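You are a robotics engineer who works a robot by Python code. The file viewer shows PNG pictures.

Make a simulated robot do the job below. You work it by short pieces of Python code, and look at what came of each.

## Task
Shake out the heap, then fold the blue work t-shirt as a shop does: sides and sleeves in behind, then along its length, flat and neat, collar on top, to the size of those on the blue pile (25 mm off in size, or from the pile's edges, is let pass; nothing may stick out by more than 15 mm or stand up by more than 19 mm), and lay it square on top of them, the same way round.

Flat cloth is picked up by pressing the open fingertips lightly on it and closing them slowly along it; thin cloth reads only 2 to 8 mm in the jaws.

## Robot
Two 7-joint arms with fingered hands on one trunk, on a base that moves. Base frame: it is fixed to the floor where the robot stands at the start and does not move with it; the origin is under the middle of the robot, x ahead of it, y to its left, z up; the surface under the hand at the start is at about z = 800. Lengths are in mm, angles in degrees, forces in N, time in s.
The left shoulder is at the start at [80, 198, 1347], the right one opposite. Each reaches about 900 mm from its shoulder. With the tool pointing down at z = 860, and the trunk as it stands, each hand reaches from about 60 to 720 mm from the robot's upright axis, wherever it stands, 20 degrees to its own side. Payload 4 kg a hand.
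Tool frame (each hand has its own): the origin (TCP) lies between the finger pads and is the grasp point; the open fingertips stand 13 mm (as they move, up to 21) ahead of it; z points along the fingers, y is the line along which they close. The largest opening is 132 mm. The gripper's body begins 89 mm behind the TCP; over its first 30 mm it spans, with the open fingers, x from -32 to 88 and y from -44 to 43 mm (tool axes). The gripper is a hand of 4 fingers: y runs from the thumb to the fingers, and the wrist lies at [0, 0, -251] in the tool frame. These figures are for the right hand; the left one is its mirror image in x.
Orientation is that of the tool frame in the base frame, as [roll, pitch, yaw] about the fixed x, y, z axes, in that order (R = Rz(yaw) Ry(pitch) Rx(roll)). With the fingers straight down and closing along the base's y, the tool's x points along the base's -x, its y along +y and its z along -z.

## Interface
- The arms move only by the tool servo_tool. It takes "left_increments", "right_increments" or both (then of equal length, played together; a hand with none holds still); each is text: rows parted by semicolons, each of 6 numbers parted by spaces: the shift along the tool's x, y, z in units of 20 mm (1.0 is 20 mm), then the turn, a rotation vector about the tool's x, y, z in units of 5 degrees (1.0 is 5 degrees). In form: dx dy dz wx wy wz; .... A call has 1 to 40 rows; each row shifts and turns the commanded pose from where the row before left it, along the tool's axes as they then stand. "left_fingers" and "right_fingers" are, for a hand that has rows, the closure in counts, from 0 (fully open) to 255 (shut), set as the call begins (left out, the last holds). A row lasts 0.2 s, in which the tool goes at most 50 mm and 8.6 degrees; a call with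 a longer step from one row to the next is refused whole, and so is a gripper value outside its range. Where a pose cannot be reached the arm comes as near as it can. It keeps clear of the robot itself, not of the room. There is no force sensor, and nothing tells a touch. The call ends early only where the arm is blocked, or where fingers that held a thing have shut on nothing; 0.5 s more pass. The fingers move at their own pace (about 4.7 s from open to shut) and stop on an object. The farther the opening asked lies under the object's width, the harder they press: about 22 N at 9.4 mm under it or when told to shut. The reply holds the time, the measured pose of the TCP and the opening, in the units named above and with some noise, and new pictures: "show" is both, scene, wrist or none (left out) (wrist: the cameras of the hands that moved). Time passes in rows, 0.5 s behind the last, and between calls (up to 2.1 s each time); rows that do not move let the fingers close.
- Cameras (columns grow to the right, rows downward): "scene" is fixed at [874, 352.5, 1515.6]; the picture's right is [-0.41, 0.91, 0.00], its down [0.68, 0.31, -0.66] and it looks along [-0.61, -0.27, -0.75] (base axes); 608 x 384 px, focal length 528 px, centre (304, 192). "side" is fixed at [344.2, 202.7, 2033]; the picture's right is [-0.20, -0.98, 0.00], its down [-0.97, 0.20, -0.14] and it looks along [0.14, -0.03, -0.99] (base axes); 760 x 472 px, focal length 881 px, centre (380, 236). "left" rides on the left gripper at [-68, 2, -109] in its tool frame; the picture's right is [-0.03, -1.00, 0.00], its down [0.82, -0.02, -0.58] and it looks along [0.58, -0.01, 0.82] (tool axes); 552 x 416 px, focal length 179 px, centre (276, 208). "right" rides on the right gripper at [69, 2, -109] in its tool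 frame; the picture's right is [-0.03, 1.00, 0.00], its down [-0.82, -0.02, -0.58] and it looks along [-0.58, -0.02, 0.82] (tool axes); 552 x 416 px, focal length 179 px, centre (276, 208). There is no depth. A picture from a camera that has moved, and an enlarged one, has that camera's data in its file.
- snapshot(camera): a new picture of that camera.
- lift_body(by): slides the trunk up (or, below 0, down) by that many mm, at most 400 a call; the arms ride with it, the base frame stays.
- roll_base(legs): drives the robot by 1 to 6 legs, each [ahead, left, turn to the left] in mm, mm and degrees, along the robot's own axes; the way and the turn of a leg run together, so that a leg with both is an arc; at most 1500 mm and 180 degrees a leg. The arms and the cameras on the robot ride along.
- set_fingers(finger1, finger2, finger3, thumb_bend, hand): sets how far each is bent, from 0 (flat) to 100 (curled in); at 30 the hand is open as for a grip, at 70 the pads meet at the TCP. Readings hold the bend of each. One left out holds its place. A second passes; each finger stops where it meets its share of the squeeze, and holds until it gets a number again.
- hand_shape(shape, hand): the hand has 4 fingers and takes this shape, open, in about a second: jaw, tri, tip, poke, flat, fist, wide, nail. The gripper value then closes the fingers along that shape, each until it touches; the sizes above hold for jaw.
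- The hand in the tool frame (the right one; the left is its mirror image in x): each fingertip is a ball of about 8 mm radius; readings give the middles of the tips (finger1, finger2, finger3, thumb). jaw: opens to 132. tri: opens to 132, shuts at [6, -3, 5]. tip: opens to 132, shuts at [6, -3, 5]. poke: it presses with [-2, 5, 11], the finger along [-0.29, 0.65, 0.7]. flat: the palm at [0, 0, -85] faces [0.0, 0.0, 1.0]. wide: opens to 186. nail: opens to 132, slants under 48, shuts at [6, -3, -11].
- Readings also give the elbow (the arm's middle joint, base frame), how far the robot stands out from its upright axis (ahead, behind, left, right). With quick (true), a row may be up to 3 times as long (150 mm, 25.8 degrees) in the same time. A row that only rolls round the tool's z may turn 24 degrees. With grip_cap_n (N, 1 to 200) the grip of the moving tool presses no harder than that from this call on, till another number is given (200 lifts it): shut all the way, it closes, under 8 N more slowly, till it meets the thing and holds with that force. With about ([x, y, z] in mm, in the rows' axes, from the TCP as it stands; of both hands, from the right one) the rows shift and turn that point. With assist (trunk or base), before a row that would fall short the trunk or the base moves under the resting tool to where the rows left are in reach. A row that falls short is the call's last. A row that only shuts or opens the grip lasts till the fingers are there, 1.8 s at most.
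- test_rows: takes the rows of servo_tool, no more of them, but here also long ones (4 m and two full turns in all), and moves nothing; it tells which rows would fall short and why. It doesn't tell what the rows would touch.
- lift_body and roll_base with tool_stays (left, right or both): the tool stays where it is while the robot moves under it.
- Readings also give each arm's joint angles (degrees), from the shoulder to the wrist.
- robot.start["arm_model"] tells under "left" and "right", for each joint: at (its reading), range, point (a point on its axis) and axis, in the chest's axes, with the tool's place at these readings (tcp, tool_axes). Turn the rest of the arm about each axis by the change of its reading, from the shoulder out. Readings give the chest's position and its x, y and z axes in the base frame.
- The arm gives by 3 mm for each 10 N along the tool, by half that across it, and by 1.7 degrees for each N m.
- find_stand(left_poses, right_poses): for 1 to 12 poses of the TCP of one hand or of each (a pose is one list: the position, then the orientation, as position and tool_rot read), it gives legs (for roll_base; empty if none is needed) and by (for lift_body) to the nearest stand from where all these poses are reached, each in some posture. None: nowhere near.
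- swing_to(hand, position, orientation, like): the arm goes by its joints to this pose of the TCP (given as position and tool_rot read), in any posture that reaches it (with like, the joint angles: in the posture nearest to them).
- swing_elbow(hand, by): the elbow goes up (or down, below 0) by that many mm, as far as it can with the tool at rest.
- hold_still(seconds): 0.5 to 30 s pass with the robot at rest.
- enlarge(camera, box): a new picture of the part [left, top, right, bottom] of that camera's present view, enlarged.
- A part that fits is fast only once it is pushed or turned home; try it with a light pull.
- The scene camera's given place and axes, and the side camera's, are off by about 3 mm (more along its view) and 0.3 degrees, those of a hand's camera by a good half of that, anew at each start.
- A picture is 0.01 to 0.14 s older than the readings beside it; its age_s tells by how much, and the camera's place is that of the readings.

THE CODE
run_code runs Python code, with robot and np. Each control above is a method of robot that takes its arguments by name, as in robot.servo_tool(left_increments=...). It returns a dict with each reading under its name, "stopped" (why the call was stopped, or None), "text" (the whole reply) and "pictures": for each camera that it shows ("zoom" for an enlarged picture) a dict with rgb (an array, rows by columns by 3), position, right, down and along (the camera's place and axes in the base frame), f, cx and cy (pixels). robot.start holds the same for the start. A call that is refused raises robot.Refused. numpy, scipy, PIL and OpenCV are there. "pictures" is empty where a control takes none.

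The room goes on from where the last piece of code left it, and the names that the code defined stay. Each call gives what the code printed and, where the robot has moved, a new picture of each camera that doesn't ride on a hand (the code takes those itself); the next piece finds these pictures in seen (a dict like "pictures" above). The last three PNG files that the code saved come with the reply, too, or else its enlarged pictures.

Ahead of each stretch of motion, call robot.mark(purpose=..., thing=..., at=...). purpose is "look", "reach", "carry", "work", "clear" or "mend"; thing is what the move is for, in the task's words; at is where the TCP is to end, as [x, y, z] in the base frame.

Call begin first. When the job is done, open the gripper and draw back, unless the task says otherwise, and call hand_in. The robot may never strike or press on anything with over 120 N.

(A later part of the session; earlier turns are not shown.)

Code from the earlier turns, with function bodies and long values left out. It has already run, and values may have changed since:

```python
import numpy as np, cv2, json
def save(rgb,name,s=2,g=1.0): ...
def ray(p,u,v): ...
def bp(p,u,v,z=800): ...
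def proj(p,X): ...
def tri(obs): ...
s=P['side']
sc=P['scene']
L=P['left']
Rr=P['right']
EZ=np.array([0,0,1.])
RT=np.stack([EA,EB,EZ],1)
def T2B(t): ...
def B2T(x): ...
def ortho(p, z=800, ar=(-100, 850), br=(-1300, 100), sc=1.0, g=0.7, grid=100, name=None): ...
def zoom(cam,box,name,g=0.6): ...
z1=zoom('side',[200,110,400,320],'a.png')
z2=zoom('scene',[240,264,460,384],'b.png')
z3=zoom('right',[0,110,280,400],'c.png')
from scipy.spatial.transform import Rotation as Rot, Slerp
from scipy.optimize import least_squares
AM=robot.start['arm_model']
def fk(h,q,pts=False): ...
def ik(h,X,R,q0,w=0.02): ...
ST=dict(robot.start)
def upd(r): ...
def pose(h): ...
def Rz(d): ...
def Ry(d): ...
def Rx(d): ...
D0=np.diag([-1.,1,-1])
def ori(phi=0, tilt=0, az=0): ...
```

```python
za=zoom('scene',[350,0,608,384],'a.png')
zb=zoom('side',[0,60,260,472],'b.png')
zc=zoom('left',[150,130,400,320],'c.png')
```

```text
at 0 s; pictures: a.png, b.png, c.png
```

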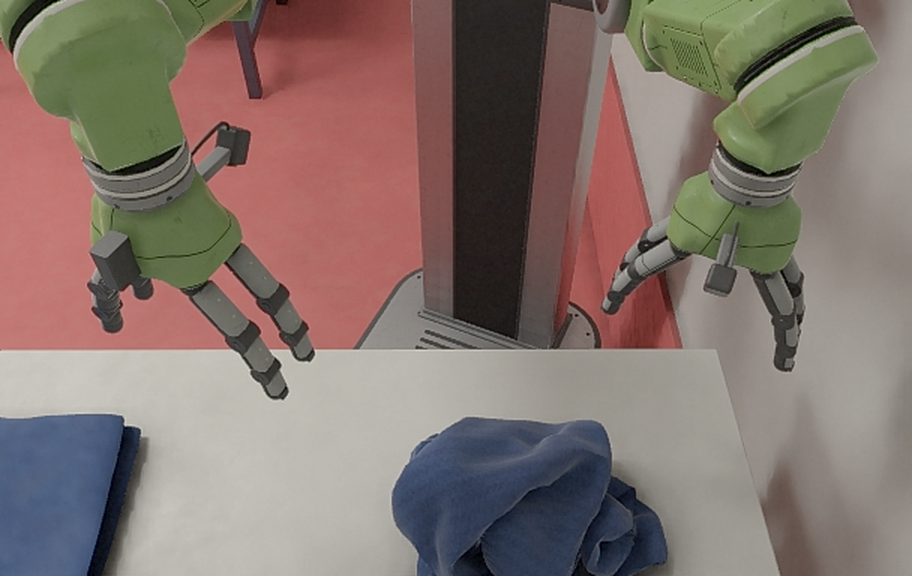

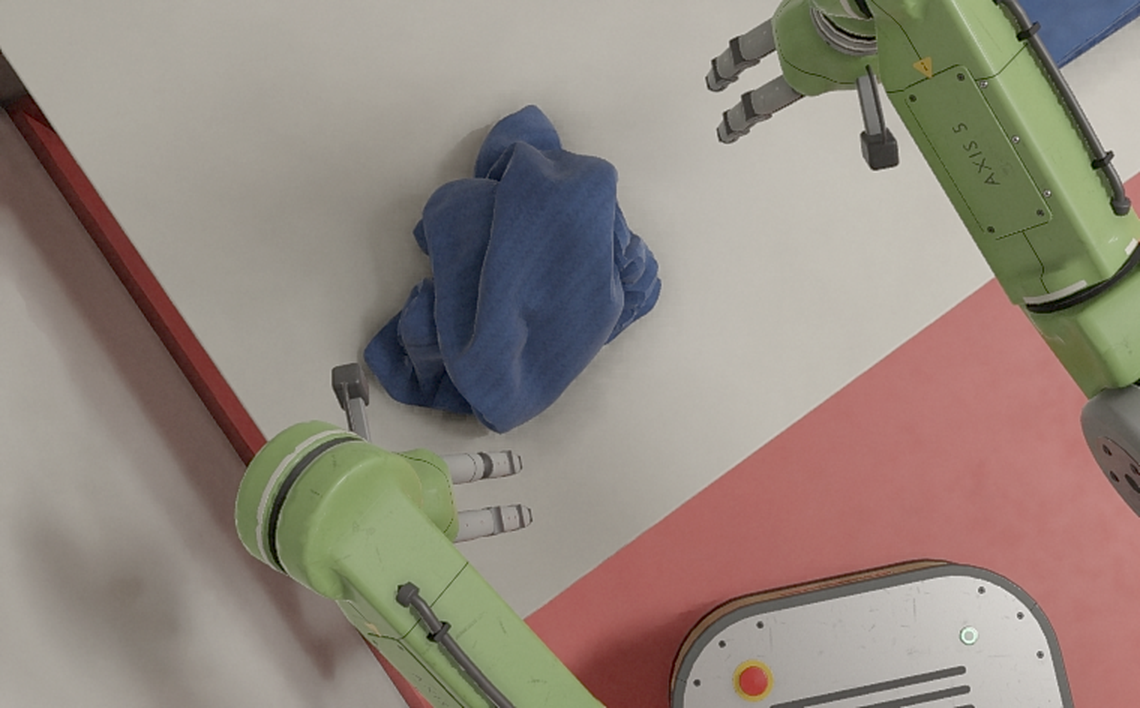

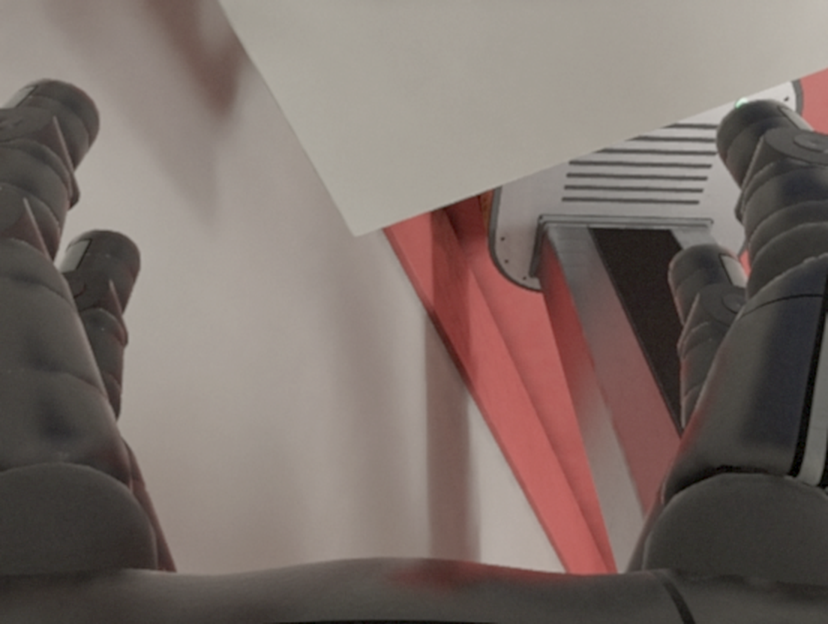

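```python
import time
from scipy.interpolate import PchipInterpolator
CMD={h:pose(h) for h in('left','right')}
def rv(R): return Rot.from_matrix(R).as_rotvec()
def dense(start,wps,n=400,smooth=True):
    # wps: list of (pos,R or None); returns dense poses and the cumulative 'cost' parameter pieces
    Ps=[np.array(start[0],float)];Rs=[start[1]]
    for w in wps:
        Ps.append(np.array(w[0],float) if w[0] is not None else Ps[-1]);Rs.append(w[1] if len(w)>1 and w[1] is not None else Rs[-1])
    return np.array(Ps),Rs
def plan(paths,v=35,w=7,ease=True,nrows=None,linear=False):
    # paths: {hand: waypoints}; equal counts of waypoints are played in step
    D={h:dense(CMD[h],p) for h,p in paths.items()}
    K=max(len(D[h][0]) for h in D);assert all(len(D[h][0])==K for h in D)
    seg=np.array([max(max(np.linalg.norm(D[h][0][k+1]-D[h][0][k])/v,np.degrees(np.linalg.norm(rv(D[h][1][k].T@D[h][1][k+1])))/w,1e-3) for h in D) for k in range(K-1)])
    tk=np.r_[0,np.cumsum(seg)];tt=np.linspace(0,tk[-1],600)
    F={}
    for h in D:
        fp=(lambda t,P=D[h][0]:np.stack([np.interp(t,tk,P[:,i]) for i in range(3)],-1)) if (linear or K==2) else PchipInterpolator(tk,D[h][0])
        F[h]=(fp,Slerp(tk,Rot.from_matrix(np.array(D[h][1]))))
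    c=np.zeros(599)
    for h in D:
        p=F[h][0](tt);r=F[h][1](tt)
        c=np.maximum(c,np.maximum(np.linalg.norm(np.diff(p,axis=0),axis=1)/v,np.degrees((r[:-1].inv()*r[1:]).magnitude())/w))
    s=np.r_[0,np.cumsum(c+1e-9)]
    n=nrows or max(1,int(np.ceil(s[-1]+(2 if ease and s[-1]>2 else 0))))
    wt=np.ones(n)
    if ease and n>=5: wt[[0,-1]]=0.3;wt[[1,-2]]=0.7
    u=np.cumsum(wt)/wt.sum()*s[-1];t=np.clip(np.interp(u,s,tt),0,tk[-1])
    return {h:list(zip(F[h][0](t),F[h][1](t).as_matrix())) for h in D}
def rows(h,poses,start=None):
    X,R=start or CMD[h];out=[]
    for x,r in poses:
        d=R.T@(x-X)/20;a=np.degrees(rv(R.T@r))/5
        out.append(' '.join('%.4f'%k for k in np.r_[d,a]));X,R=x,r
    return out
def gap2c(g): return int(np.clip(round(255*(1-g/132.)),0,255))
def show():
    for h in('left','right'):
        X,R=pose(h);print(h,X,'err',X-CMD[h][0],'%.1f deg'%np.degrees(np.linalg.norm(rv(R.T@CMD[h][1]))),'gap',ST[h+'_finger_gap'],'q',ST[h+'_joint angles'])
def play(tr,fingers={},quiet=False,**kw):
    n=len(next(iter(tr.values())));nch=int(np.ceil(n/40));step=int(np.ceil(n/nch))
    for i in range(0,n,step):
        a={}
        for h,p in tr.items():
            a[h+'_increments']='; '.join(rows(h,p[i:i+step]))
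            if h in fingers and i==0: a[h+'_fingers']=int(fingers[h])
        r=upd(robot.servo_tool(**a,**kw))
        for h,p in tr.items(): CMD[h]=p[min(i+step,n)-1]
        if r['stopped']:
            print('STOPPED',r['stopped']);print(r['text'][:600]);sync();show();return r
    if not quiet: print('t',ST['clock'],'rows',n);show()
    return r
def sync(hs=('left','right')):
    for h in hs: CMD[h]=pose(h)
def test(tr):
    n=len(next(iter(tr.values())));k=int(np.ceil(n/40))
    a={h+'_increments':'; '.join(rows(h,(p[::-1][::k])[::-1])) for h,p in tr.items()}
    r=robot.test_rows(**a);print(r['text'][:900]);return r
def mark(p,thing,at): robot.mark(purpose=p,thing=thing,at=[round(float(k),1) for k in T2B(at)])
def chest():
    return np.array(ST['chest position']),np.array(ST['chest axes']).T
def simik(tr,q0=None,ch=None,every=3,verbose=True):
    cp,cR=ch or chest();out={}
    for h,p in tr.items():
        q=np.array(q0[h] if q0 else ST[h+'_joint angles'],float);worst=(0,0)
        for i,(x,r) in enumerate(p):
            q,e,ea=ik(h,cR.T@(T2B(x)-cp),cR.T@RT@r,q)
            worst=(max(worst[0],e),max(worst[1],ea))
            if verbose and (i%every==0 or i==len(p)-1): print(h,i,x,'q',q.round(),'e %.1f %.1f'%(e,ea))
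        out[h]=(q,worst)
    return out
SH='blue work t-shirt'
Rg=ori(-90,40,-10)
pre=np.array([135,-175,850])-Rg[:,2]*70
tr=plan({'left':[(pre,Rg),([142,-177,843],Rg),([140,-230,1100],ori(-90,60,-10)),([140,-300,1650],ori(-90,100,-10))]})
test(tr);simik(tr)
Rg=ori(90,40,-10)
tr=plan({'left':[(pre,Rg),([142,-177,843],Rg),([140,-230,1100],ori(90,60,-10)),([140,-300,1650],ori(90,100,-10))]})
test(tr);simik(tr)
```

```text
left hand would fall short: row 11, 12 (row 11: the arm would meet the robot's body; short by 3.0 mm and 2.0 degrees; another posture of the arm reaches the last pose; with assist the robot looks for a place from which the rows are in reach)
left fingertips at the last pose, as now bent (base frame): [[497.0, 175.0, 1726.0], [490.0, 209.0, 1720.0], [521.0, 191.0, 1576.0], [529.0, 156.0, 1582.0]]
left 0 [101.  -85.6 986.6] q [  28.  -38.   89.   65.   64. -153.  124.] e 0.0 0.0
left 3 [  95.  -111.7  979.4] q [  22.  -41.   73.   89.   53. -143.  105.] e 0.0 0.0
left 6 [  91.7 -136.2  959.1] q [  16.  -42.   55.  108.   37. -122.   79.] e 0.0 0.0
left 9 [  90.8 -156.3  928.3] q [ 14. -44.  39. 117.  25. -94.  50.] e 0.0 0.0
left 12 [ 111.6 -171.6  874.7] q [ 15. -40.  29. 112.  21. -71.  28.] e 0.0 0.0
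left 15 [ 141.4 -194.4  895.5] q [ 11. -38.  28. 111.  14. -64.  32.] e 0.0 0.0
left 18 [ 140.5 -213.3  997.7] q [  5. -41.  35. 122.  12. -73.  40.] e 0.0 0.0
left 21 [ 140.  -230.  1100.3] q [ -1. -41.  44. 128.  11. -85.  47.] e 0.0 0.0
left 24 [ 140.  -246.3 1203. ] q [ -7. -37.  55. 129.  10. -97.  51.] e 0.0 0.0
left 27 [ 140.  -261.5 1305.8] q [ -12.  -29.   68.  123.    9. -108.   52.] e 0.0 0.0
left 30 [ 140.  -275.4 1408.8] q [ -17.  -17.   79.  112.    7. -113.   50.] e 0.0 0.0
left 33 [ 140.  -287.4 1512. ] q [ -20.    0.   86.   97.    4. -113.   45.] e 0.0 0.0
left 36 [ 140.  -297.3 1615.5] q [ -21.   20.   88.   80.   -0. -109.   40.] e 0.0 0.0
left 38 [ 140. -300. 1650.] q [ -22.   27.   87.   75.   -1. -106.   38.] e 0.0 0.0
left hand would fall short: row 7, 8, 9, 10, 11, 12, 13, 14, 15, 16, 17, 18, 19, 20, 21, 22, 23 (row 7: the arm would meet the robot's body; short by 11.0 mm and 10.0 degrees; another posture of the arm reaches the last pose; with assist the robot looks for a place from which the rows are in reach)
left fingertips at the last pose, as now bent (base frame): [[521.0, 191.0, 1577.0], [528.0, 156.0, 1583.0], [497.0, 175.0, 1726.0], [490.0, 209.0, 1720.0]]
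left 0 [101.4 -84.1 986.7] q [  29.  -37.   91.   62.   65. -153.  127.] e 0.0 0.0
left 3 [ 97.  -98.8 984.2] q [  32.  -44.   91.   67.   65. -144.  138.] e 0.0 0.0
left 6 [  93.8 -114.5  976.7] q [  34.  -51.   88.   76.   62. -132.  147.] e 0.0 0.0
left 9 [  91.9 -129.5  964.1] q [  34.  -57.   82.   86.   56. -116.  156.] e 0.0 0.0
left 12 [  91.  -143.9  946.1] q [ 32. -63.  75.  94.  47. -97. 167.] e 0.0 0.0
left 15 [  90.7 -157.9  922.8] q [ 34. -63.  60. 100.  44. -75. 169.] e 19.9 5.1
left 18 [ 110.3 -171.2  877.2] q [ 32. -63.  63.  85.  41. -54. 169.] e 31.3 8.4
left 21 [ 141.5 -193.9  893.2] q [ 26. -63.  69.  77.  38. -43. 169.] e 29.3 8.2
left 24 [ 140.5 -213.   995.7] q [ 28. -63.  58. 101.  44. -49. 169.] e 41.7 11.5
left 27 [ 140.  -229.8 1098.6] q [ 29. -63.  54. 116.  48. -53. 169.] e 53.6 14.6
left 30 [ 140.  -246.1 1201.6] q [ 28. -63.  57. 124.  51. -54. 169.] e 63.5 17.6
left 33 [ 140.  -261.4 1304.7] q [ 26. -63.  68. 122.  51. -53. 169.] e 71.0 21.0
left 36 [ 140.  -275.3 1408. ] q [ 23. -63.  89. 110.  50. -51. 169.] e 74.1 24.0
left 39 [ 140.  -287.4 1511.6] q [ 19. -63.  92. 113.  45. -44. 169.] e 89.8 25.8
left 42 [ 140.  -297.3 1615.4] q [ 14. -33.  92.  96.  40. -43. 169.] e 93.1 31.4
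left 44 [ 140. -300. 1650.] q [ 13. -18.  92.  86.  39. -44. 169.] e 86.8 32.9
at 0 s; pictures: scene, side
```

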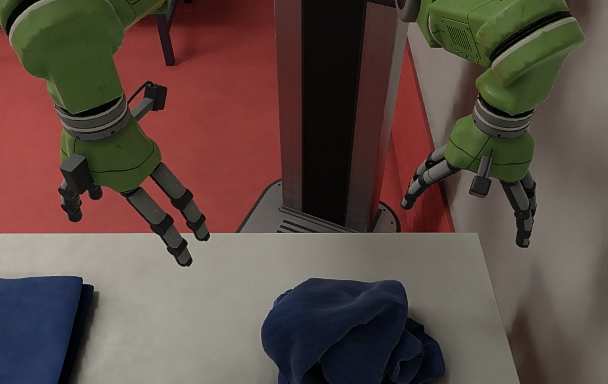

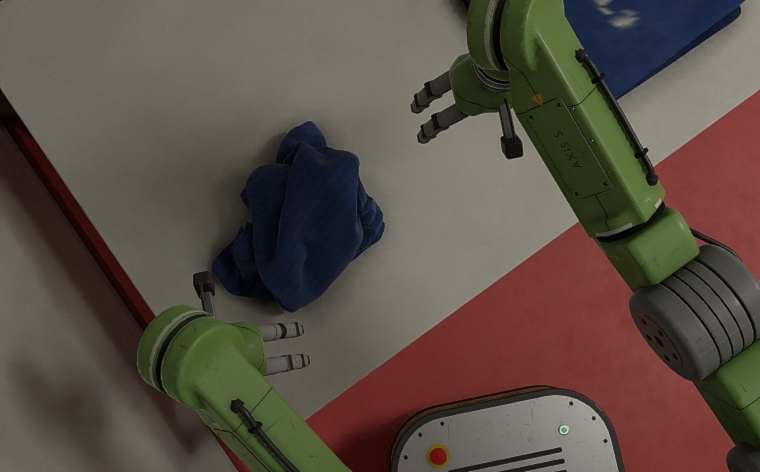

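```python
Rg=ori(-90,25,-10)
G=np.array([138,-180,846.])
tr=plan({'left':[(G-Rg[:,2]*70,Rg),(G,Rg)]},v=30)
r=test(tr)
if 'short' not in r['text']:
    mark('reach',SH,G)
    r=play(tr,{'left':gap2c(75)},show='wrist')
    print(ST['left_fingertips'],ST['left_bend'])
    save(r['pictures']['left']['rgb'],'a.png',2,0.6)
```

```text
every row is in reach
left fingertips at the last pose, as now bent (base frame): [[525.0, 304.0, 874.0], [511.0, 337.0, 872.0], [389.0, 280.0, 810.0], [403.0, 247.0, 813.0]]
t 4.1 rows 15
left [ 137.  -180.4  846.4] err [-1.  -0.4  0.4] 0.3 deg gap 75.2 q [13.9, -29.0, 35.7, 97.2, 28.1, -94.5, 38.6]
right [ 167.2 -484.4 1043.6] err [-0.4 -0.5  0.2] 0.1 deg gap 131.8 q [-23.1, 36.2, 49.1, 23.3, 126.5, 139.3, 59.6]
[[-17.9, 45.6, 5.7], [18.4, 45.3, 5.2], [17.8, -45.3, 4.3], [-18.0, -44.7, 5.1]] [47.0, 48.0, 48.0, 48.0]
at 4 s; pictures: scene, side, a.png
```

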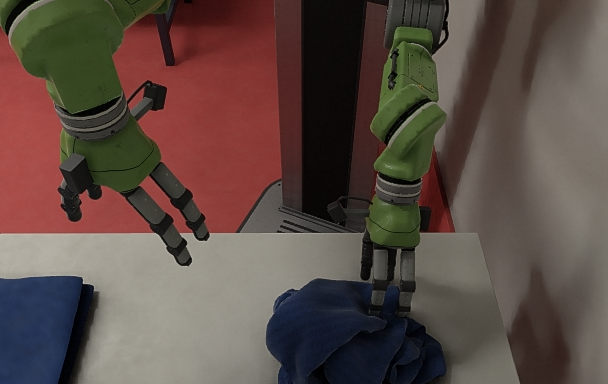

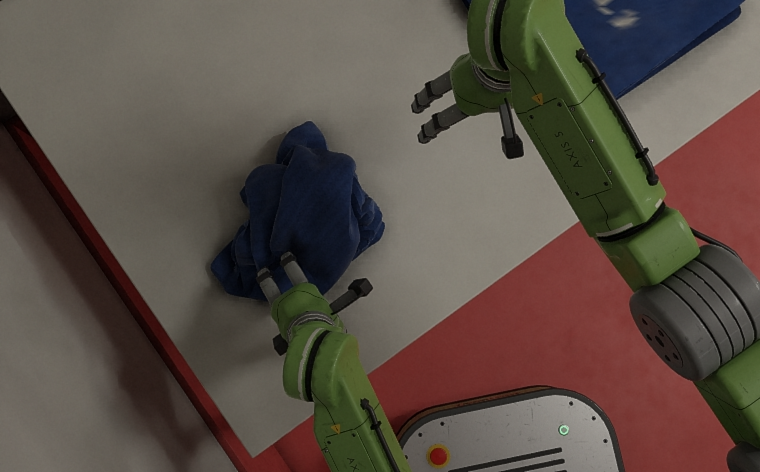

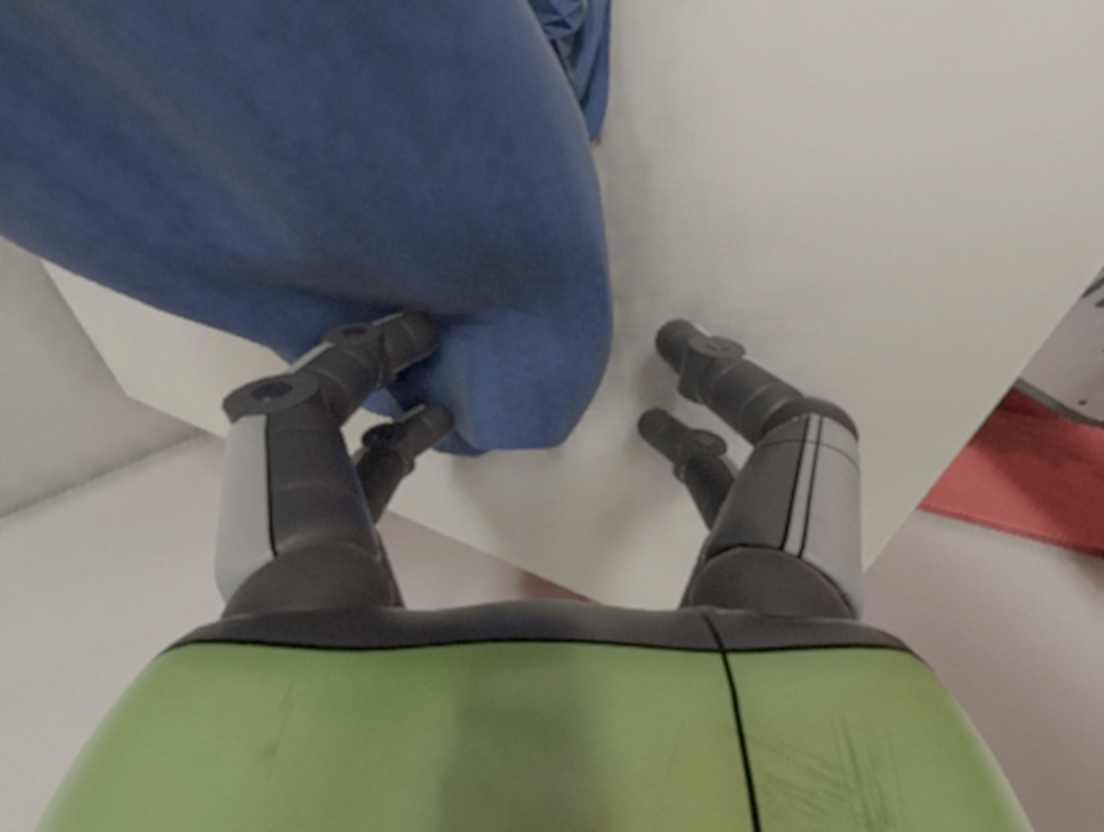

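```python
def hold(h,n=1): return [CMD[h]]*n
G2=G+np.array([0,0,-14.])
tr=plan({'left':[(G2,Rg)]},nrows=8,ease=False)
tr['left']+= [tr['left'][-1]]*5
r=play(tr,{'left':255},show='wrist')
print(ST['left_fingertips'],ST['left_bend'])
save(r['pictures']['left']['rgb'],'a.png',2,0.6)
```

```text
t 7.3 rows 13
left [ 137.2 -180.4  833.2] err [-0.8 -0.4  1.2] 0.2 deg gap 0.0 q [13.9, -28.4, 34.3, 95.9, 26.9, -91.6, 37.5]
right [ 167.2 -484.4 1043.5] err [-0.4 -0.5  0.1] 0.1 deg gap 131.8 q [-23.1, 36.2, 49.1, 23.3, 126.5, 139.3, 59.6]
[[-18.0, 15.2, 5.3], [17.9, 13.2, 7.3], [18.0, -8.8, 5.7], [-17.0, -7.1, 6.3]] [65.0, 67.0, 69.0, 70.0]
at 8 s; pictures: scene, side, a.png
```

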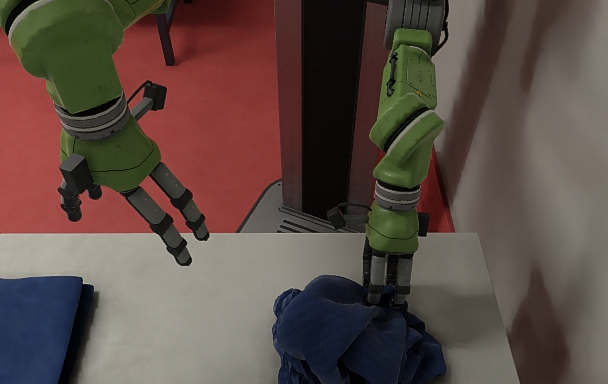

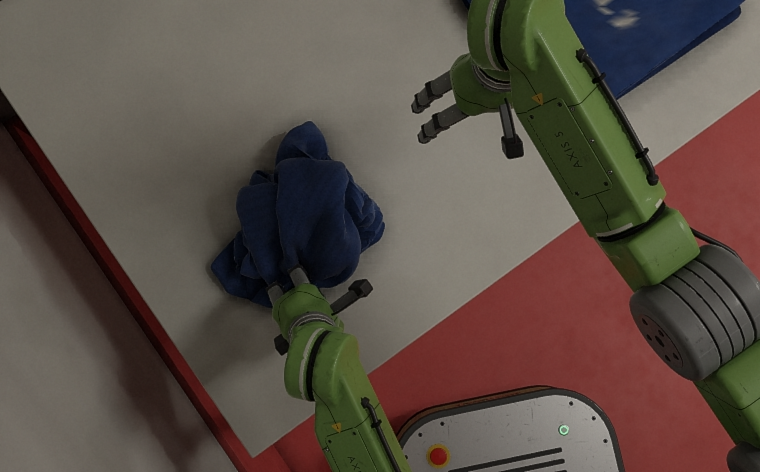

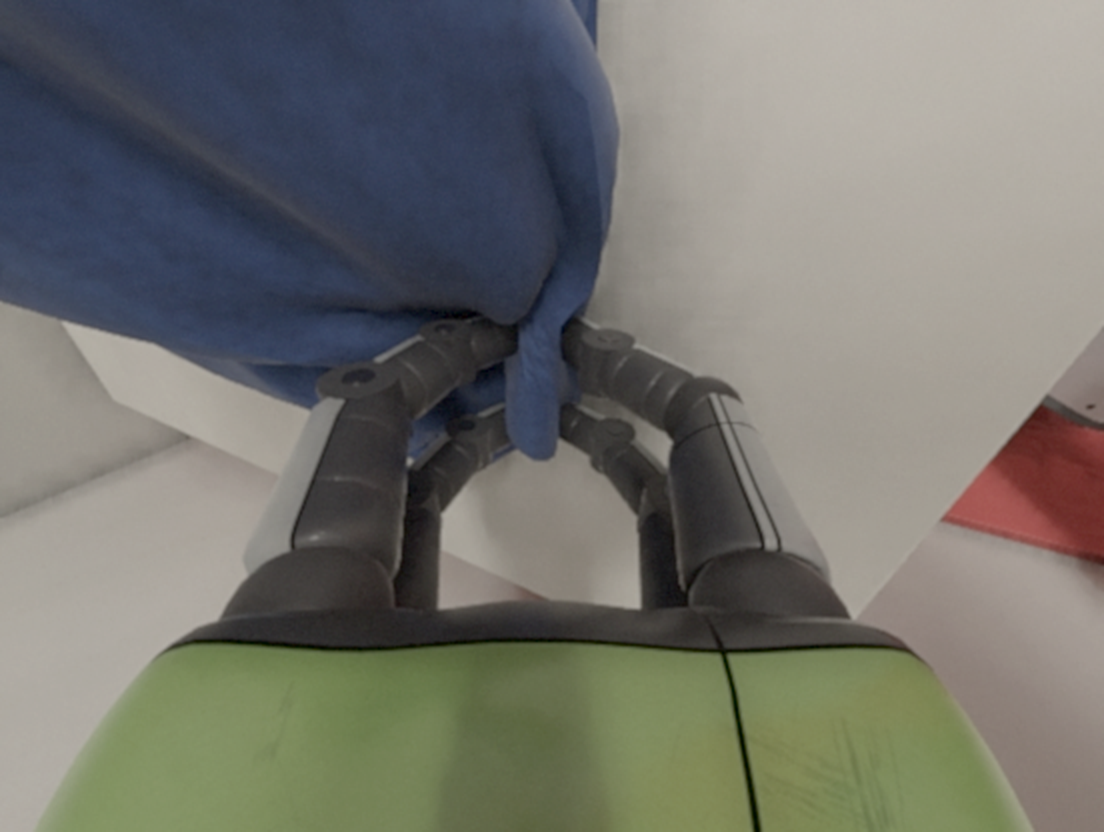

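```python
top=np.array([110,-270,1680.])
tr=plan({'left':[([138,-215,1100],ori(-90,45,-10)),(top,ori(-90,85,-10))]},v=42)
r=test(tr)
if 'short' not in r['text']:
    mark('work','shake out the heap',top)
    r=play(tr,show='wrist')
    print(ST['left_fingertips'],ST['left_bend'])
    save(r['pictures']['left']['rgb'],'a.png',2,0.6)
    save(robot.snapshot(camera='right')['pictures']['right']['rgb'],'b.png',2,0.6)
```

```text
every row is in reach
left fingertips at the last pose, as now bent (base frame): [[475.0, 184.0, 1697.0], [467.0, 218.0, 1688.0], [466.0, 214.0, 1669.0], [476.0, 181.0, 1677.0]]
t 13.2 rows 23
left [ 108.4 -270.7 1680.8] err [-1.6 -0.7  0.8] 0.3 deg gap 0.0 q [-24.2, 55.1, 83.5, 61.4, 14.6, -142.5, 52.6]
right [ 167.4 -484.7 1043.5] err [-0.2 -0.8  0.1] 0.1 deg gap 131.8 q [-23.1, 35.8, 48.0, 25.0, 126.2, 139.8, 59.3]
[[-17.4, 15.3, 6.9], [17.7, 13.5, 7.6], [17.8, -4.4, 3.6], [-18.7, -3.1, 3.5]] [65.0, 66.0, 72.0, 70.0]
at 14 s; pictures: scene, side, a.png, b.png
```

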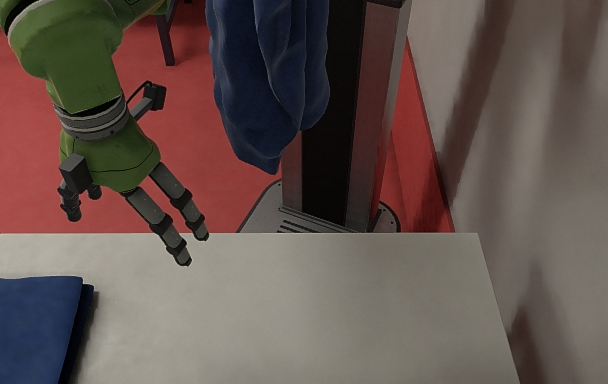

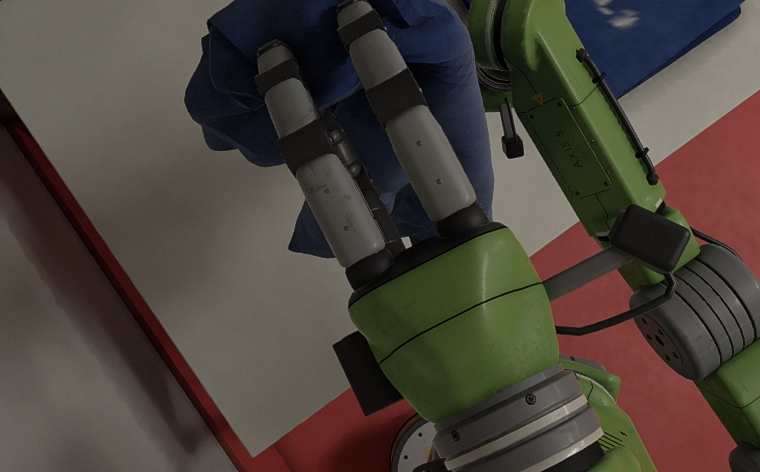

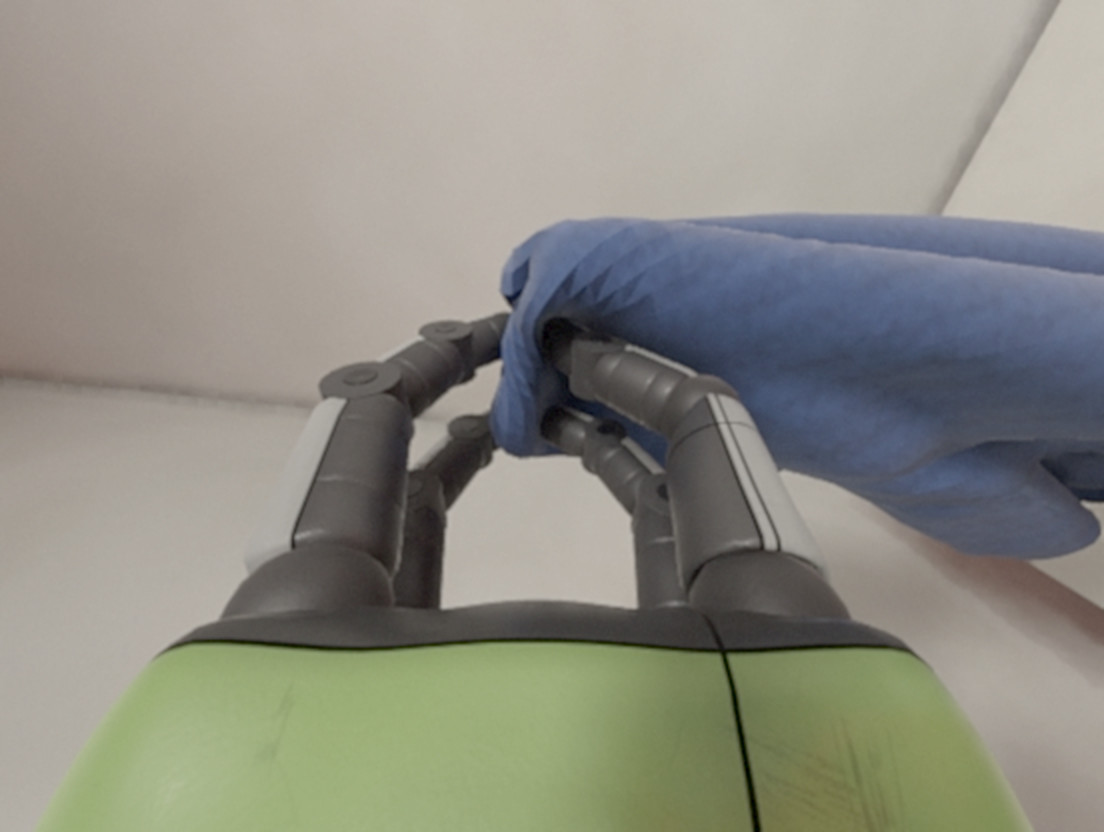

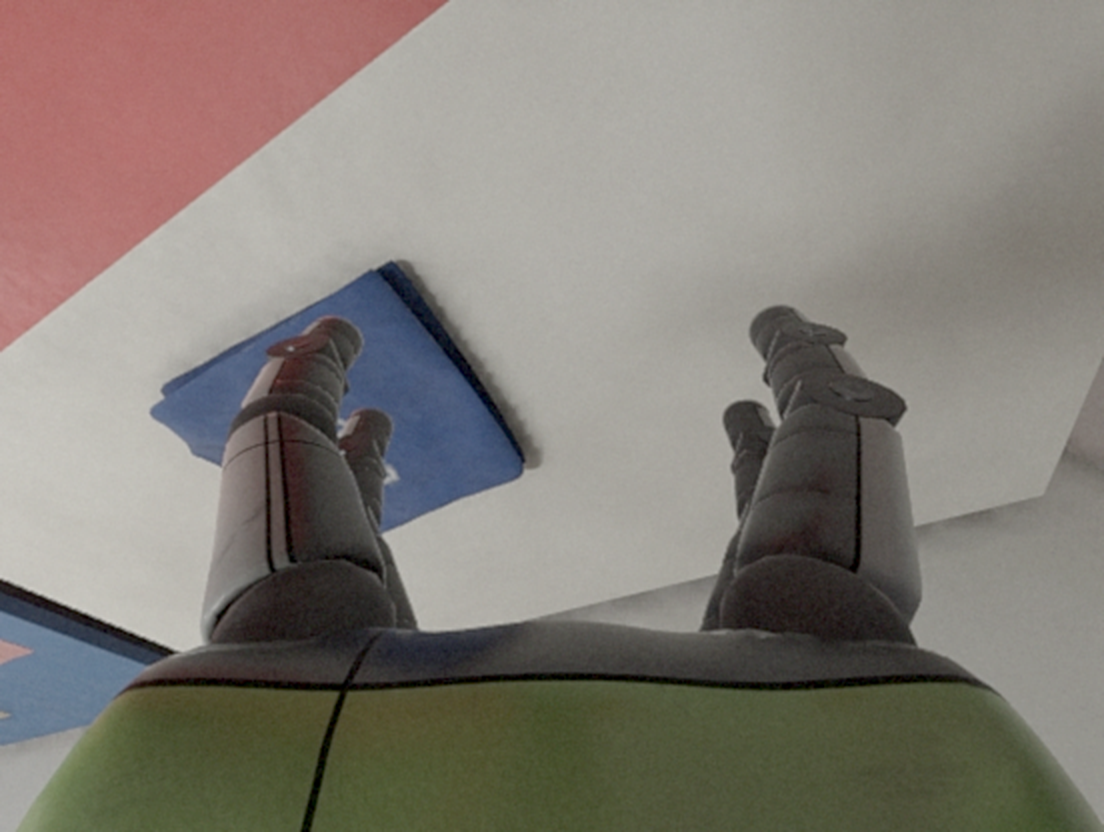

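```python
X,R=CMD['left']
seq=[]
for k in range(3):
    seq+=[X+[25,0,-110],X+[25,0,-110],X+[0,0,0],X+[0,0,0]]
tr={'left':[(x,R) for x in seq]+[(X,R)]*6}
mark('work','shake out the heap',X)
r=play(tr,quick=True,show='wrist')
print(ST['left_fingertips'],ST['left_bend'])
save(r['pictures']['left']['rgb'],'a.png',2,0.6)
zb=zoom('scene',[130,0,430,190],'b.png')
```

```text
t 18.9 rows 18
left [ 108.6 -270.6 1680.8] err [-1.4 -0.6  0.8] 0.2 deg gap 0.0 q [-24.1, 57.8, 79.4, 64.4, 16.2, -144.9, 53.4]
right [ 167.5 -484.4 1043.4] err [-0.1 -0.5  0. ] 0.1 deg gap 131.8 q [-23.1, 36.2, 47.3, 26.0, 125.3, 140.9, 58.5]
[[-17.4, 15.3, 6.9], [17.7, 13.5, 7.6], [17.8, -4.4, 3.6], [-18.7, -3.1, 3.5]] [65.0, 66.0, 72.0, 70.0]
at 20 s; pictures: scene, side, a.png, b.png
```

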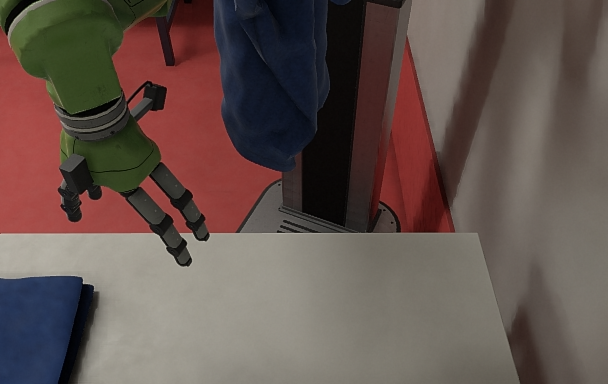

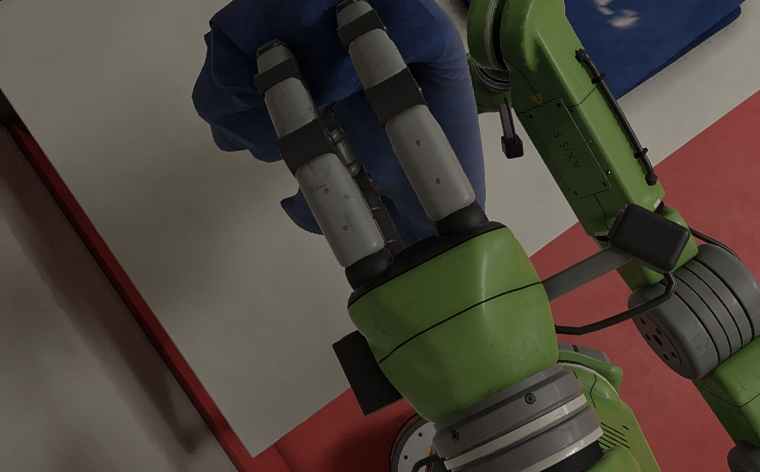

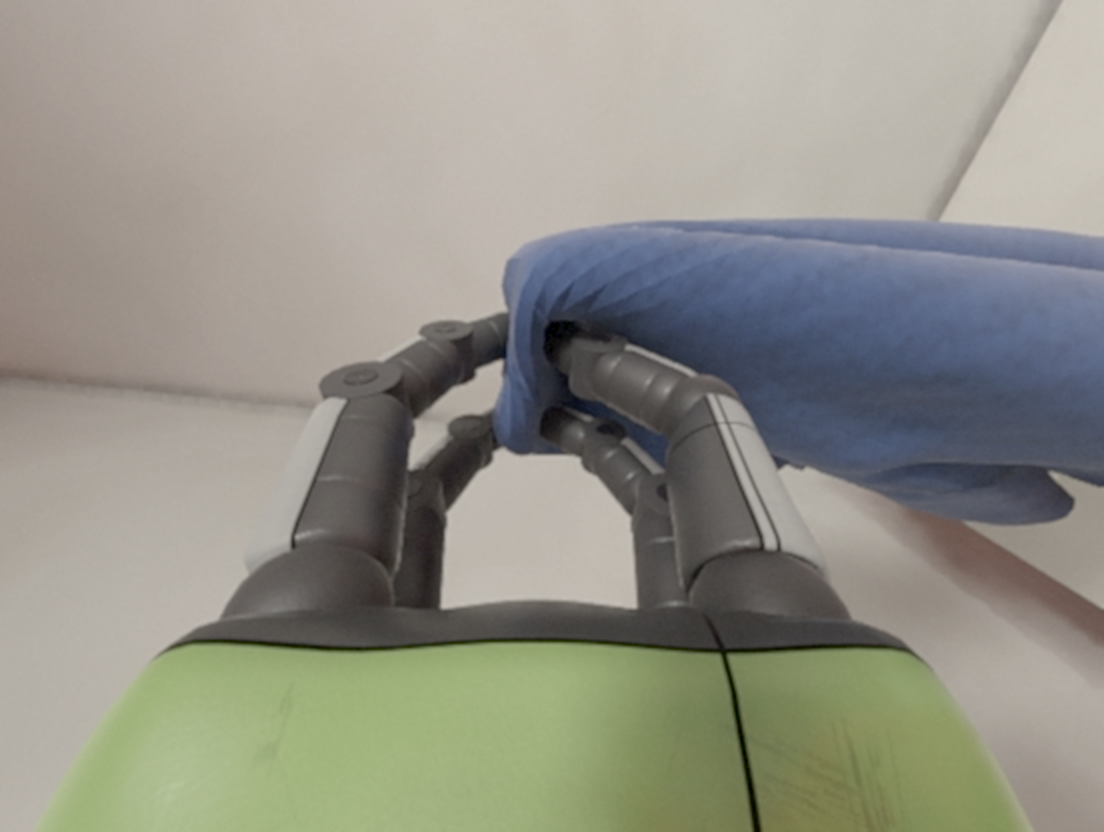

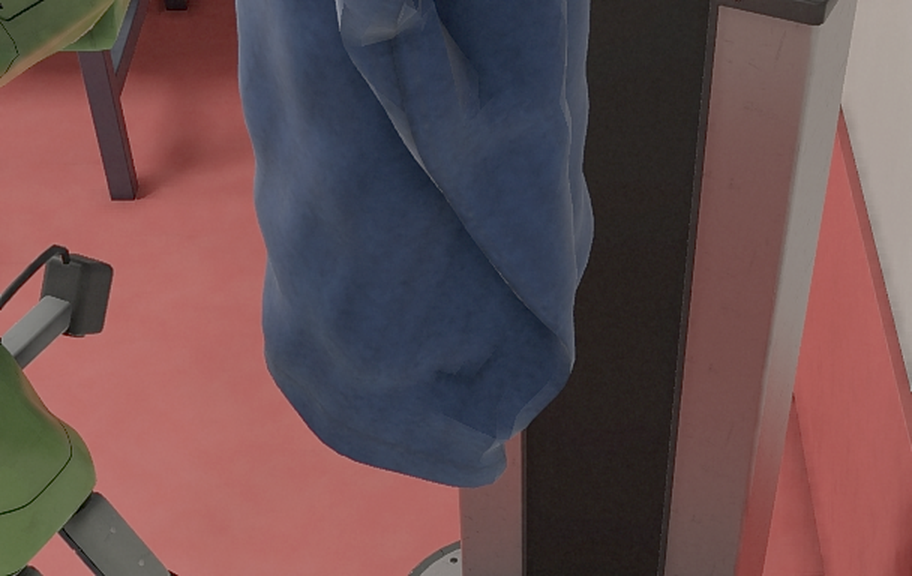

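```python
def aim(az,el,roll=0):
    # fingers point to azimuth az, elevation el; roll 0: tool x is up (right camera on top), y horizontal
    z=np.array([np.cos(np.radians(el))*np.cos(np.radians(az)),np.cos(np.radians(el))*np.sin(np.radians(az)),np.sin(np.radians(el))])
    y=np.cross(z,EZ);y/=np.linalg.norm(y);x=np.cross(y,z)
    return np.stack([x,y,z],1)@Rz(roll)
print(aim(0,-89.9,0).round(2),CMD['right'][1].round(2))
for X,R in [([-30,-560,1200],aim(55,-10,90)),([-30,-560,1200],aim(55,-10,-90)),([-30,-560,1200],aim(55,-10,0)),([-30,-560,1200],aim(55,-10,180)),([0,-560,1150],aim(55,0,90))]:
    tr=plan({'right':[(X,R)]});print(R[:,0].round(2),len(tr['right']));test(tr);print(simik(tr,verbose=False))
```

```text
[[ 1.  0.  0.]
 [ 0. -1.  0.]
 [ 0.  0. -1.]] [[-0.9  0.4  0. ]
 [ 0.4  0.9  0. ]
 [ 0.   0.  -1. ]]
[ 0.8 -0.6  0. ] 27
right hand would fall short: row 15, 16, 17, 18, 19, 20, 21, 22, 23, 24, 25, 26 (row 15: joint 5 at its end (1 is at the shoulder); short by 3.0 mm and 2.0 degrees; another posture of the arm reaches the last pose; with assist the robot looks for a place from which the rows are in reach)
right fingertips at the last pose, as now bent (base frame): [[473.0, -135.0, 1127.0], [437.0, -128.0, 1127.0], [442.0, -103.0, 1273.0], [477.0, -110.0, 1273.0]]
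{'right': (array([  3. ,  22.2,   1.4, 144. , 161. , 161. , -92.7]), (np.float64(82.17684268194795), np.float64(32.428399793374744)))}
[-0.8  0.6  0. ] 14
right hand would fall short: row 9, 10, 11, 12, 13 (row 9: joint 5, 6 at its end (1 is at the shoulder); short by 10.0 mm and 5.0 degrees; another posture of the arm reaches the last pose; with assist the robot looks for a place from which the rows are in reach)
right fingertips at the last pose, as now bent (base frame): [[442.0, -103.0, 1273.0], [478.0, -110.0, 1273.0], [473.0, -135.0, 1127.0], [437.0, -129.0, 1127.0]]
{'right': (array([ 11.4, -22.9,  92. ,  68.8, 161. , 161. ,  56.1]), (np.float64(29.940764186623174), np.float64(35.342227109766924)))}
[0.1 0.1 1. ] 20
right hand would fall short: row 13, 14, 15, 16, 17, 18, 19 (row 13: joint 5, 6 at its end (1 is at the shoulder); short by 12.0 mm and 6.0 degrees; another posture of the arm reaches the last pose; with assist the robot looks for a place from which the rows are in reach)
right fingertips at the last pose, as now bent (base frame): [[531.0, -130.0, 1217.0], [529.0, -136.0, 1182.0], [384.0, -108.0, 1182.0], [385.0, -102.0, 1217.0]]
{'right': (array([ 17. ,  11.7,  92. ,   5. , 161. , 161. , 116.4]), (np.float64(95.94515991466223), np.float64(33.65641621117896)))}
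[-0.1 -0.1 -1. ] 18
right hand would fall short: row 11, 12, 13, 14, 15, 16, 17, 18 (row 11: joint 5 at its end (1 is at the shoulder); short by 13.0 mm and 5.0 degrees; another posture of the arm reaches the last pose; with assist the robot looks for a place from which the rows are in reach)
right fingertips at the last pose, as now bent (base frame): [[384.0, -108.0, 1182.0], [385.0, -102.0, 1218.0], [531.0, -130.0, 1218.0], [529.0, -136.0, 1182.0]]
{'right': (array([  3. ,  22.2,   1.4, 144. , 161. , 161. ,  -2.7]), (np.float64(82.17491284984541), np.float64(32.427837227608705)))}
[ 0.8 -0.6  0. ] 27
right hand would fall short: row 14, 15, 16, 17, 18, 19, 20, 21, 22, 23, 24, 25, 26 (row 14: joint 5 at its end (1 is at the shoulder); short by 3.0 mm and 3.0 degrees; another posture of the arm reaches the last pose; with assist the robot looks for a place from which the rows are in reach)
right fingertips at the last pose, as now bent (base frame): [[502.0, -110.0, 1076.0], [467.0, -104.0, 1076.0], [467.0, -104.0, 1224.0], [502.0, -111.0, 1224.0]]
{'right': (array([  3.6,  27.2,  -9.5, 144. , 161. , 161. , -96.7]), (np.float64(70.78372798878253), np.float64(41.69255043864581)))}
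at 23 s; pictures: scene, side
```

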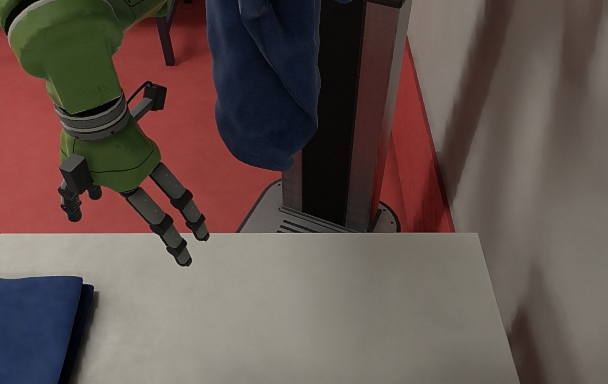

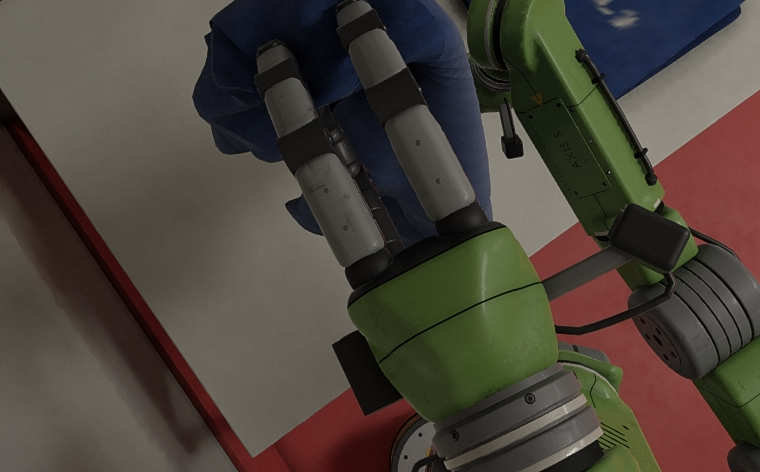

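```python
rng=np.random.default_rng(0)
def iks(h,X,R,n=30,ch=None):
    cp,cR=ch or chest();lo,hi=np.array(AM[h]['range']).T;out=[]
    for i in range(n):
        q,e,ea=ik(h,cR.T@(T2B(X)-cp),cR.T@RT@R,rng.uniform(lo+10,hi-10),w=0.005)
        if e<1 and ea<0.5: out.append((np.minimum(q-lo,hi-q).min().round(),q.round()))
    out.sort(key=lambda t:-t[0]);return out
for X,R in [([-20,-560,1250],aim(62,0,90)),([-20,-560,1250],aim(62,0,-90)),([0,-560,1300],aim(60,0,90))]:
    print(X)
    for m,q in iks('right',X,R)[:8]: print(m,q)
```

```text
[-20, -560, 1250]
32.0 [  25.   15.   17.  102. -124.  132.  -92.]
32.0 [  25.   16.   16.  103. -124.  132.  -92.]
32.0 [  25.   17.   14.  104. -123.  132.  -92.]
32.0 [  25.   15.   17.  102. -124.  132.  -92.]
31.0 [  25.   11.   25.   97. -124.  133.  -94.]
31.0 [  25.   12.   23.   99. -124.  133.  -94.]
31.0 [  25.   14.   20.  101. -124.  133.  -93.]
30.0 [  25.    7.   32.   92. -125.  134.  -96.]
[-20, -560, 1250]
32.0 [  25.   18.   11.  106. -123.  132.   89.]
32.0 [  25.   17.   14.  104. -123.  132.   88.]
31.0 [  25.   15.   18.  102. -124.  133.   88.]
31.0 [  25.   15.   18.  102. -124.  133.   88.]
27.0 [  25.   -9.   64.   68. -130.  137.   73.]
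24.0 [  25.   25.   -2.  113. -123.  132.   90.]
11.0 [  25.  -17.   82.   51.  153. -140.   -9.]
11.0 [  25.  -16.   78.   56.  153. -139.   -7.]
[0, -560, 1300]
39.0 [  23.   21.   18.  102. -120.  125.  -81.]
38.0 [  23.   17.   25.   98. -121.  126.  -83.]
38.0 [  23.   19.   22.  100. -121.  126.  -82.]
38.0 [  23.   19.   22.  100. -121.  126.  -82.]
38.0 [  23.   19.   21.  101. -121.  126.  -82.]
37.0 [  23.   10.   39.   89. -122.  127.  -86.]
37.0 [  23.    8.   44.   85. -123.  127.  -88.]
37.0 [  23.   12.   36.   91. -122.  127.  -85.]
at 23 s; pictures: none, as the robot has not moved
```

```python
def swing(h,X,R,like):
    r=upd(robot.swing_to(hand=h,position=[float(k) for k in T2B(X)],orientation=[float(k) for k in Rot.from_matrix(RT@R).as_euler('xyz',degrees=True)],like=[float(k) for k in like]))
    CMD[h]=(np.array(X,float),R);print(r['stopped'],ST['clock']);show();return r
def snap(c): return robot.snapshot(camera=c)['pictures'][c]
X,R=np.array([0,-570,1270.]),aim(58,0,-90)
sol=[(m,q) for m,q in iks('right',X,R,40) if q[5]<0];print(sol[:4])
mark('reach',SH,X)
try:
    swing('right',X,R,sol[0][1])
    p=snap('right');save(np.rot90(p['rgb'],1),'a.png',2,0.6)
except robot.Refused as e: print('refused',e)
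```

```text
[(np.float64(17.0), array([  24.,    5.,   41.,   86.,  147., -128.,   -1.])), (np.float64(17.0), array([  24.,   19.,   15.,  104.,  147., -126.,    3.])), (np.float64(17.0), array([  24.,   28.,   -3.,  114.,  147., -126.,    5.])), (np.float64(17.0), array([  24.,    5.,   41.,   87.,  147., -128.,   -1.]))]
refused it found no way there; nothing moved
at 23 s; pictures: scene, side
```

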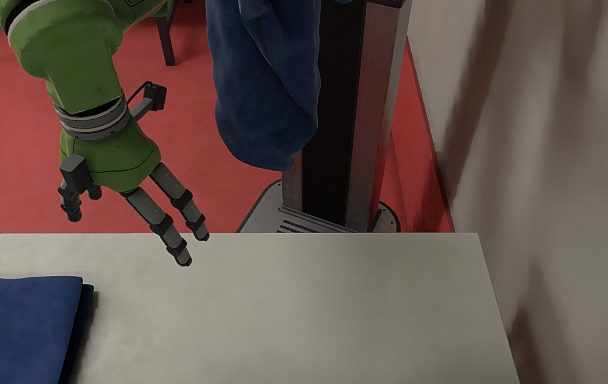

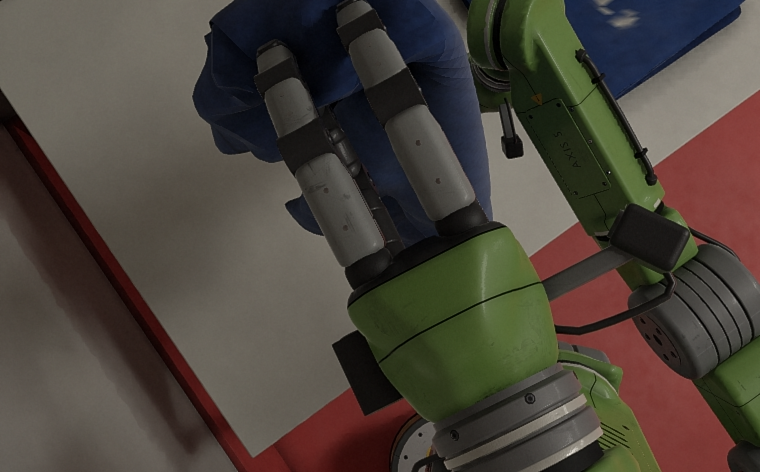

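```python
def jpath(h,qs,n):
    cp,cR=chest();qs=np.array(qs,float)
    tk=np.linspace(0,1,len(qs));f=PchipInterpolator(tk,qs)
    u=np.linspace(0,1,n+1);out=[]
    for t in u:
        x,r=fk(h,f(t));out.append((B2T(cp+cR@x),RT.T@cR@r))
    return out
q0=np.array(ST['right_joint angles']);q1=iks('right',X,R,1)
cp,cR=chest()
q1,e,ea=ik('right',cR.T@(T2B(X)-cp),cR.T@RT@R,sol[0][1].astype(float),w=0.001);print(q0,q1,e,ea)
jp=jpath('right',[q0,q1],32)
for x,r in jp[::2]: print(x,r[:,2].round(2))
tr=plan({'right':jp[1:-1]+[(X,R)]},v=42,w=8);print(len(tr['right']));test(tr)
```

```text
[-23.1  36.2  47.3  26.  125.3 140.9  58.5] [  24.5    5.2   41.2   86.1  147.  -127.9   -0.7] 1.354480291799854e-07 2.071254640453478e-08
[ 165.2 -485.  1045.4] [ 0. -0. -1.]
[ 201.6 -560.1 1050.9] [ 0.2 -0.2 -1. ]
[ 235.7 -630.1 1072.7] [ 0.3 -0.3 -0.9]
[ 264.  -691.9 1109.5] [ 0.5 -0.5 -0.7]
[ 283.5 -742.5 1158.7] [ 0.6 -0.6 -0.5]
[ 292.4 -779.4 1216.5] [ 0.7 -0.6 -0.3]
[ 289.6 -800.9 1278. ] [ 0.8 -0.6 -0. ]
[ 275.5 -806.4 1338. ] [ 0.8 -0.6  0.2]
[ 251.4 -796.4 1391.2] [ 0.8 -0.4  0.5]
[ 219.6 -772.7 1432.8] [ 0.7 -0.3  0.6]
[ 183.  -738.3 1459. ] [ 0.7 -0.1  0.7]
[ 144.6 -697.6 1467.2] [0.6 0.2 0.8]
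[ 107.3 -655.4 1456.8] [0.6 0.4 0.7]
[  73.3 -616.9 1428.6] [0.5 0.6 0.6]
[  44.1 -587.1 1385.1] [0.5 0.7 0.5]
[  19.8 -570.5 1330.5] [0.5 0.8 0.2]
[   0. -570. 1270.] [0.5 0.8 0. ]
40
every row is in reach
right fingertips at the last pose, as now bent (base frame): [[471.0, -114.0, 1345.0], [506.0, -119.0, 1345.0], [506.0, -119.0, 1197.0], [471.0, -114.0, 1197.0]]
at 23 s; pictures: scene, side
```

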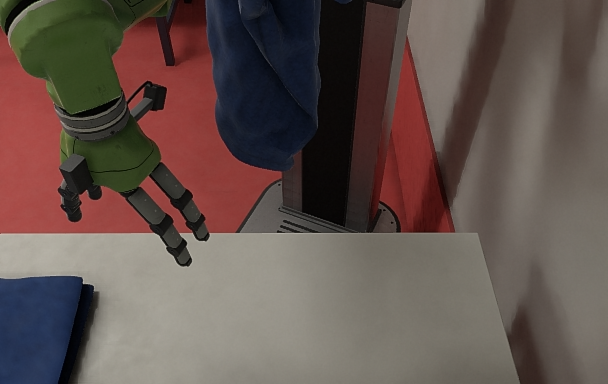

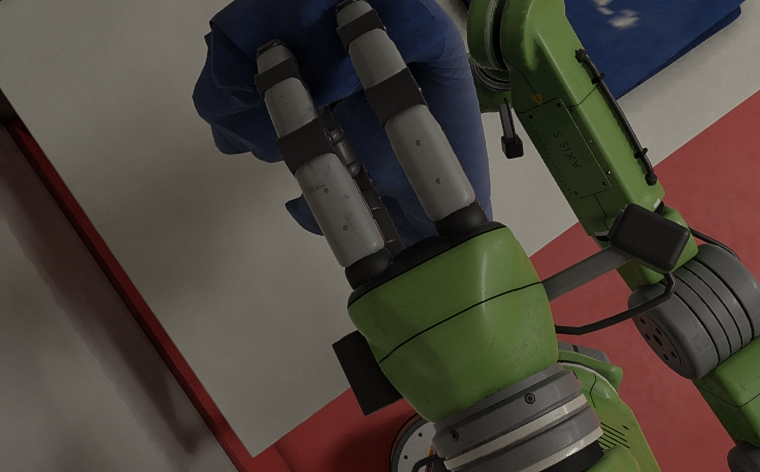

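```python
mark('reach',SH,X)
r=play(tr,show='wrist')
p=r['pictures']['right'];print(np.round(p['right'],2));save(np.rot90(p['rgb'],1),'a.png',2,0.6)
```

```text
t 32.2 rows 40
left [ 107.8 -272.4 1681. ] err [-2.2 -2.4  1. ] 0.3 deg gap 0.0 q [-23.9, 58.7, 79.0, 63.6, 16.2, -144.7, 53.4]
right [  -1.9 -570.2 1270.9] err [-1.9 -0.2  0.9] 0.2 deg gap 131.8 q [24.8, 7.2, 37.5, 89.7, 147.5, -127.4, 1.1]
[ 0. -0.  1.]
at 32 s; pictures: scene, side, a.png
```

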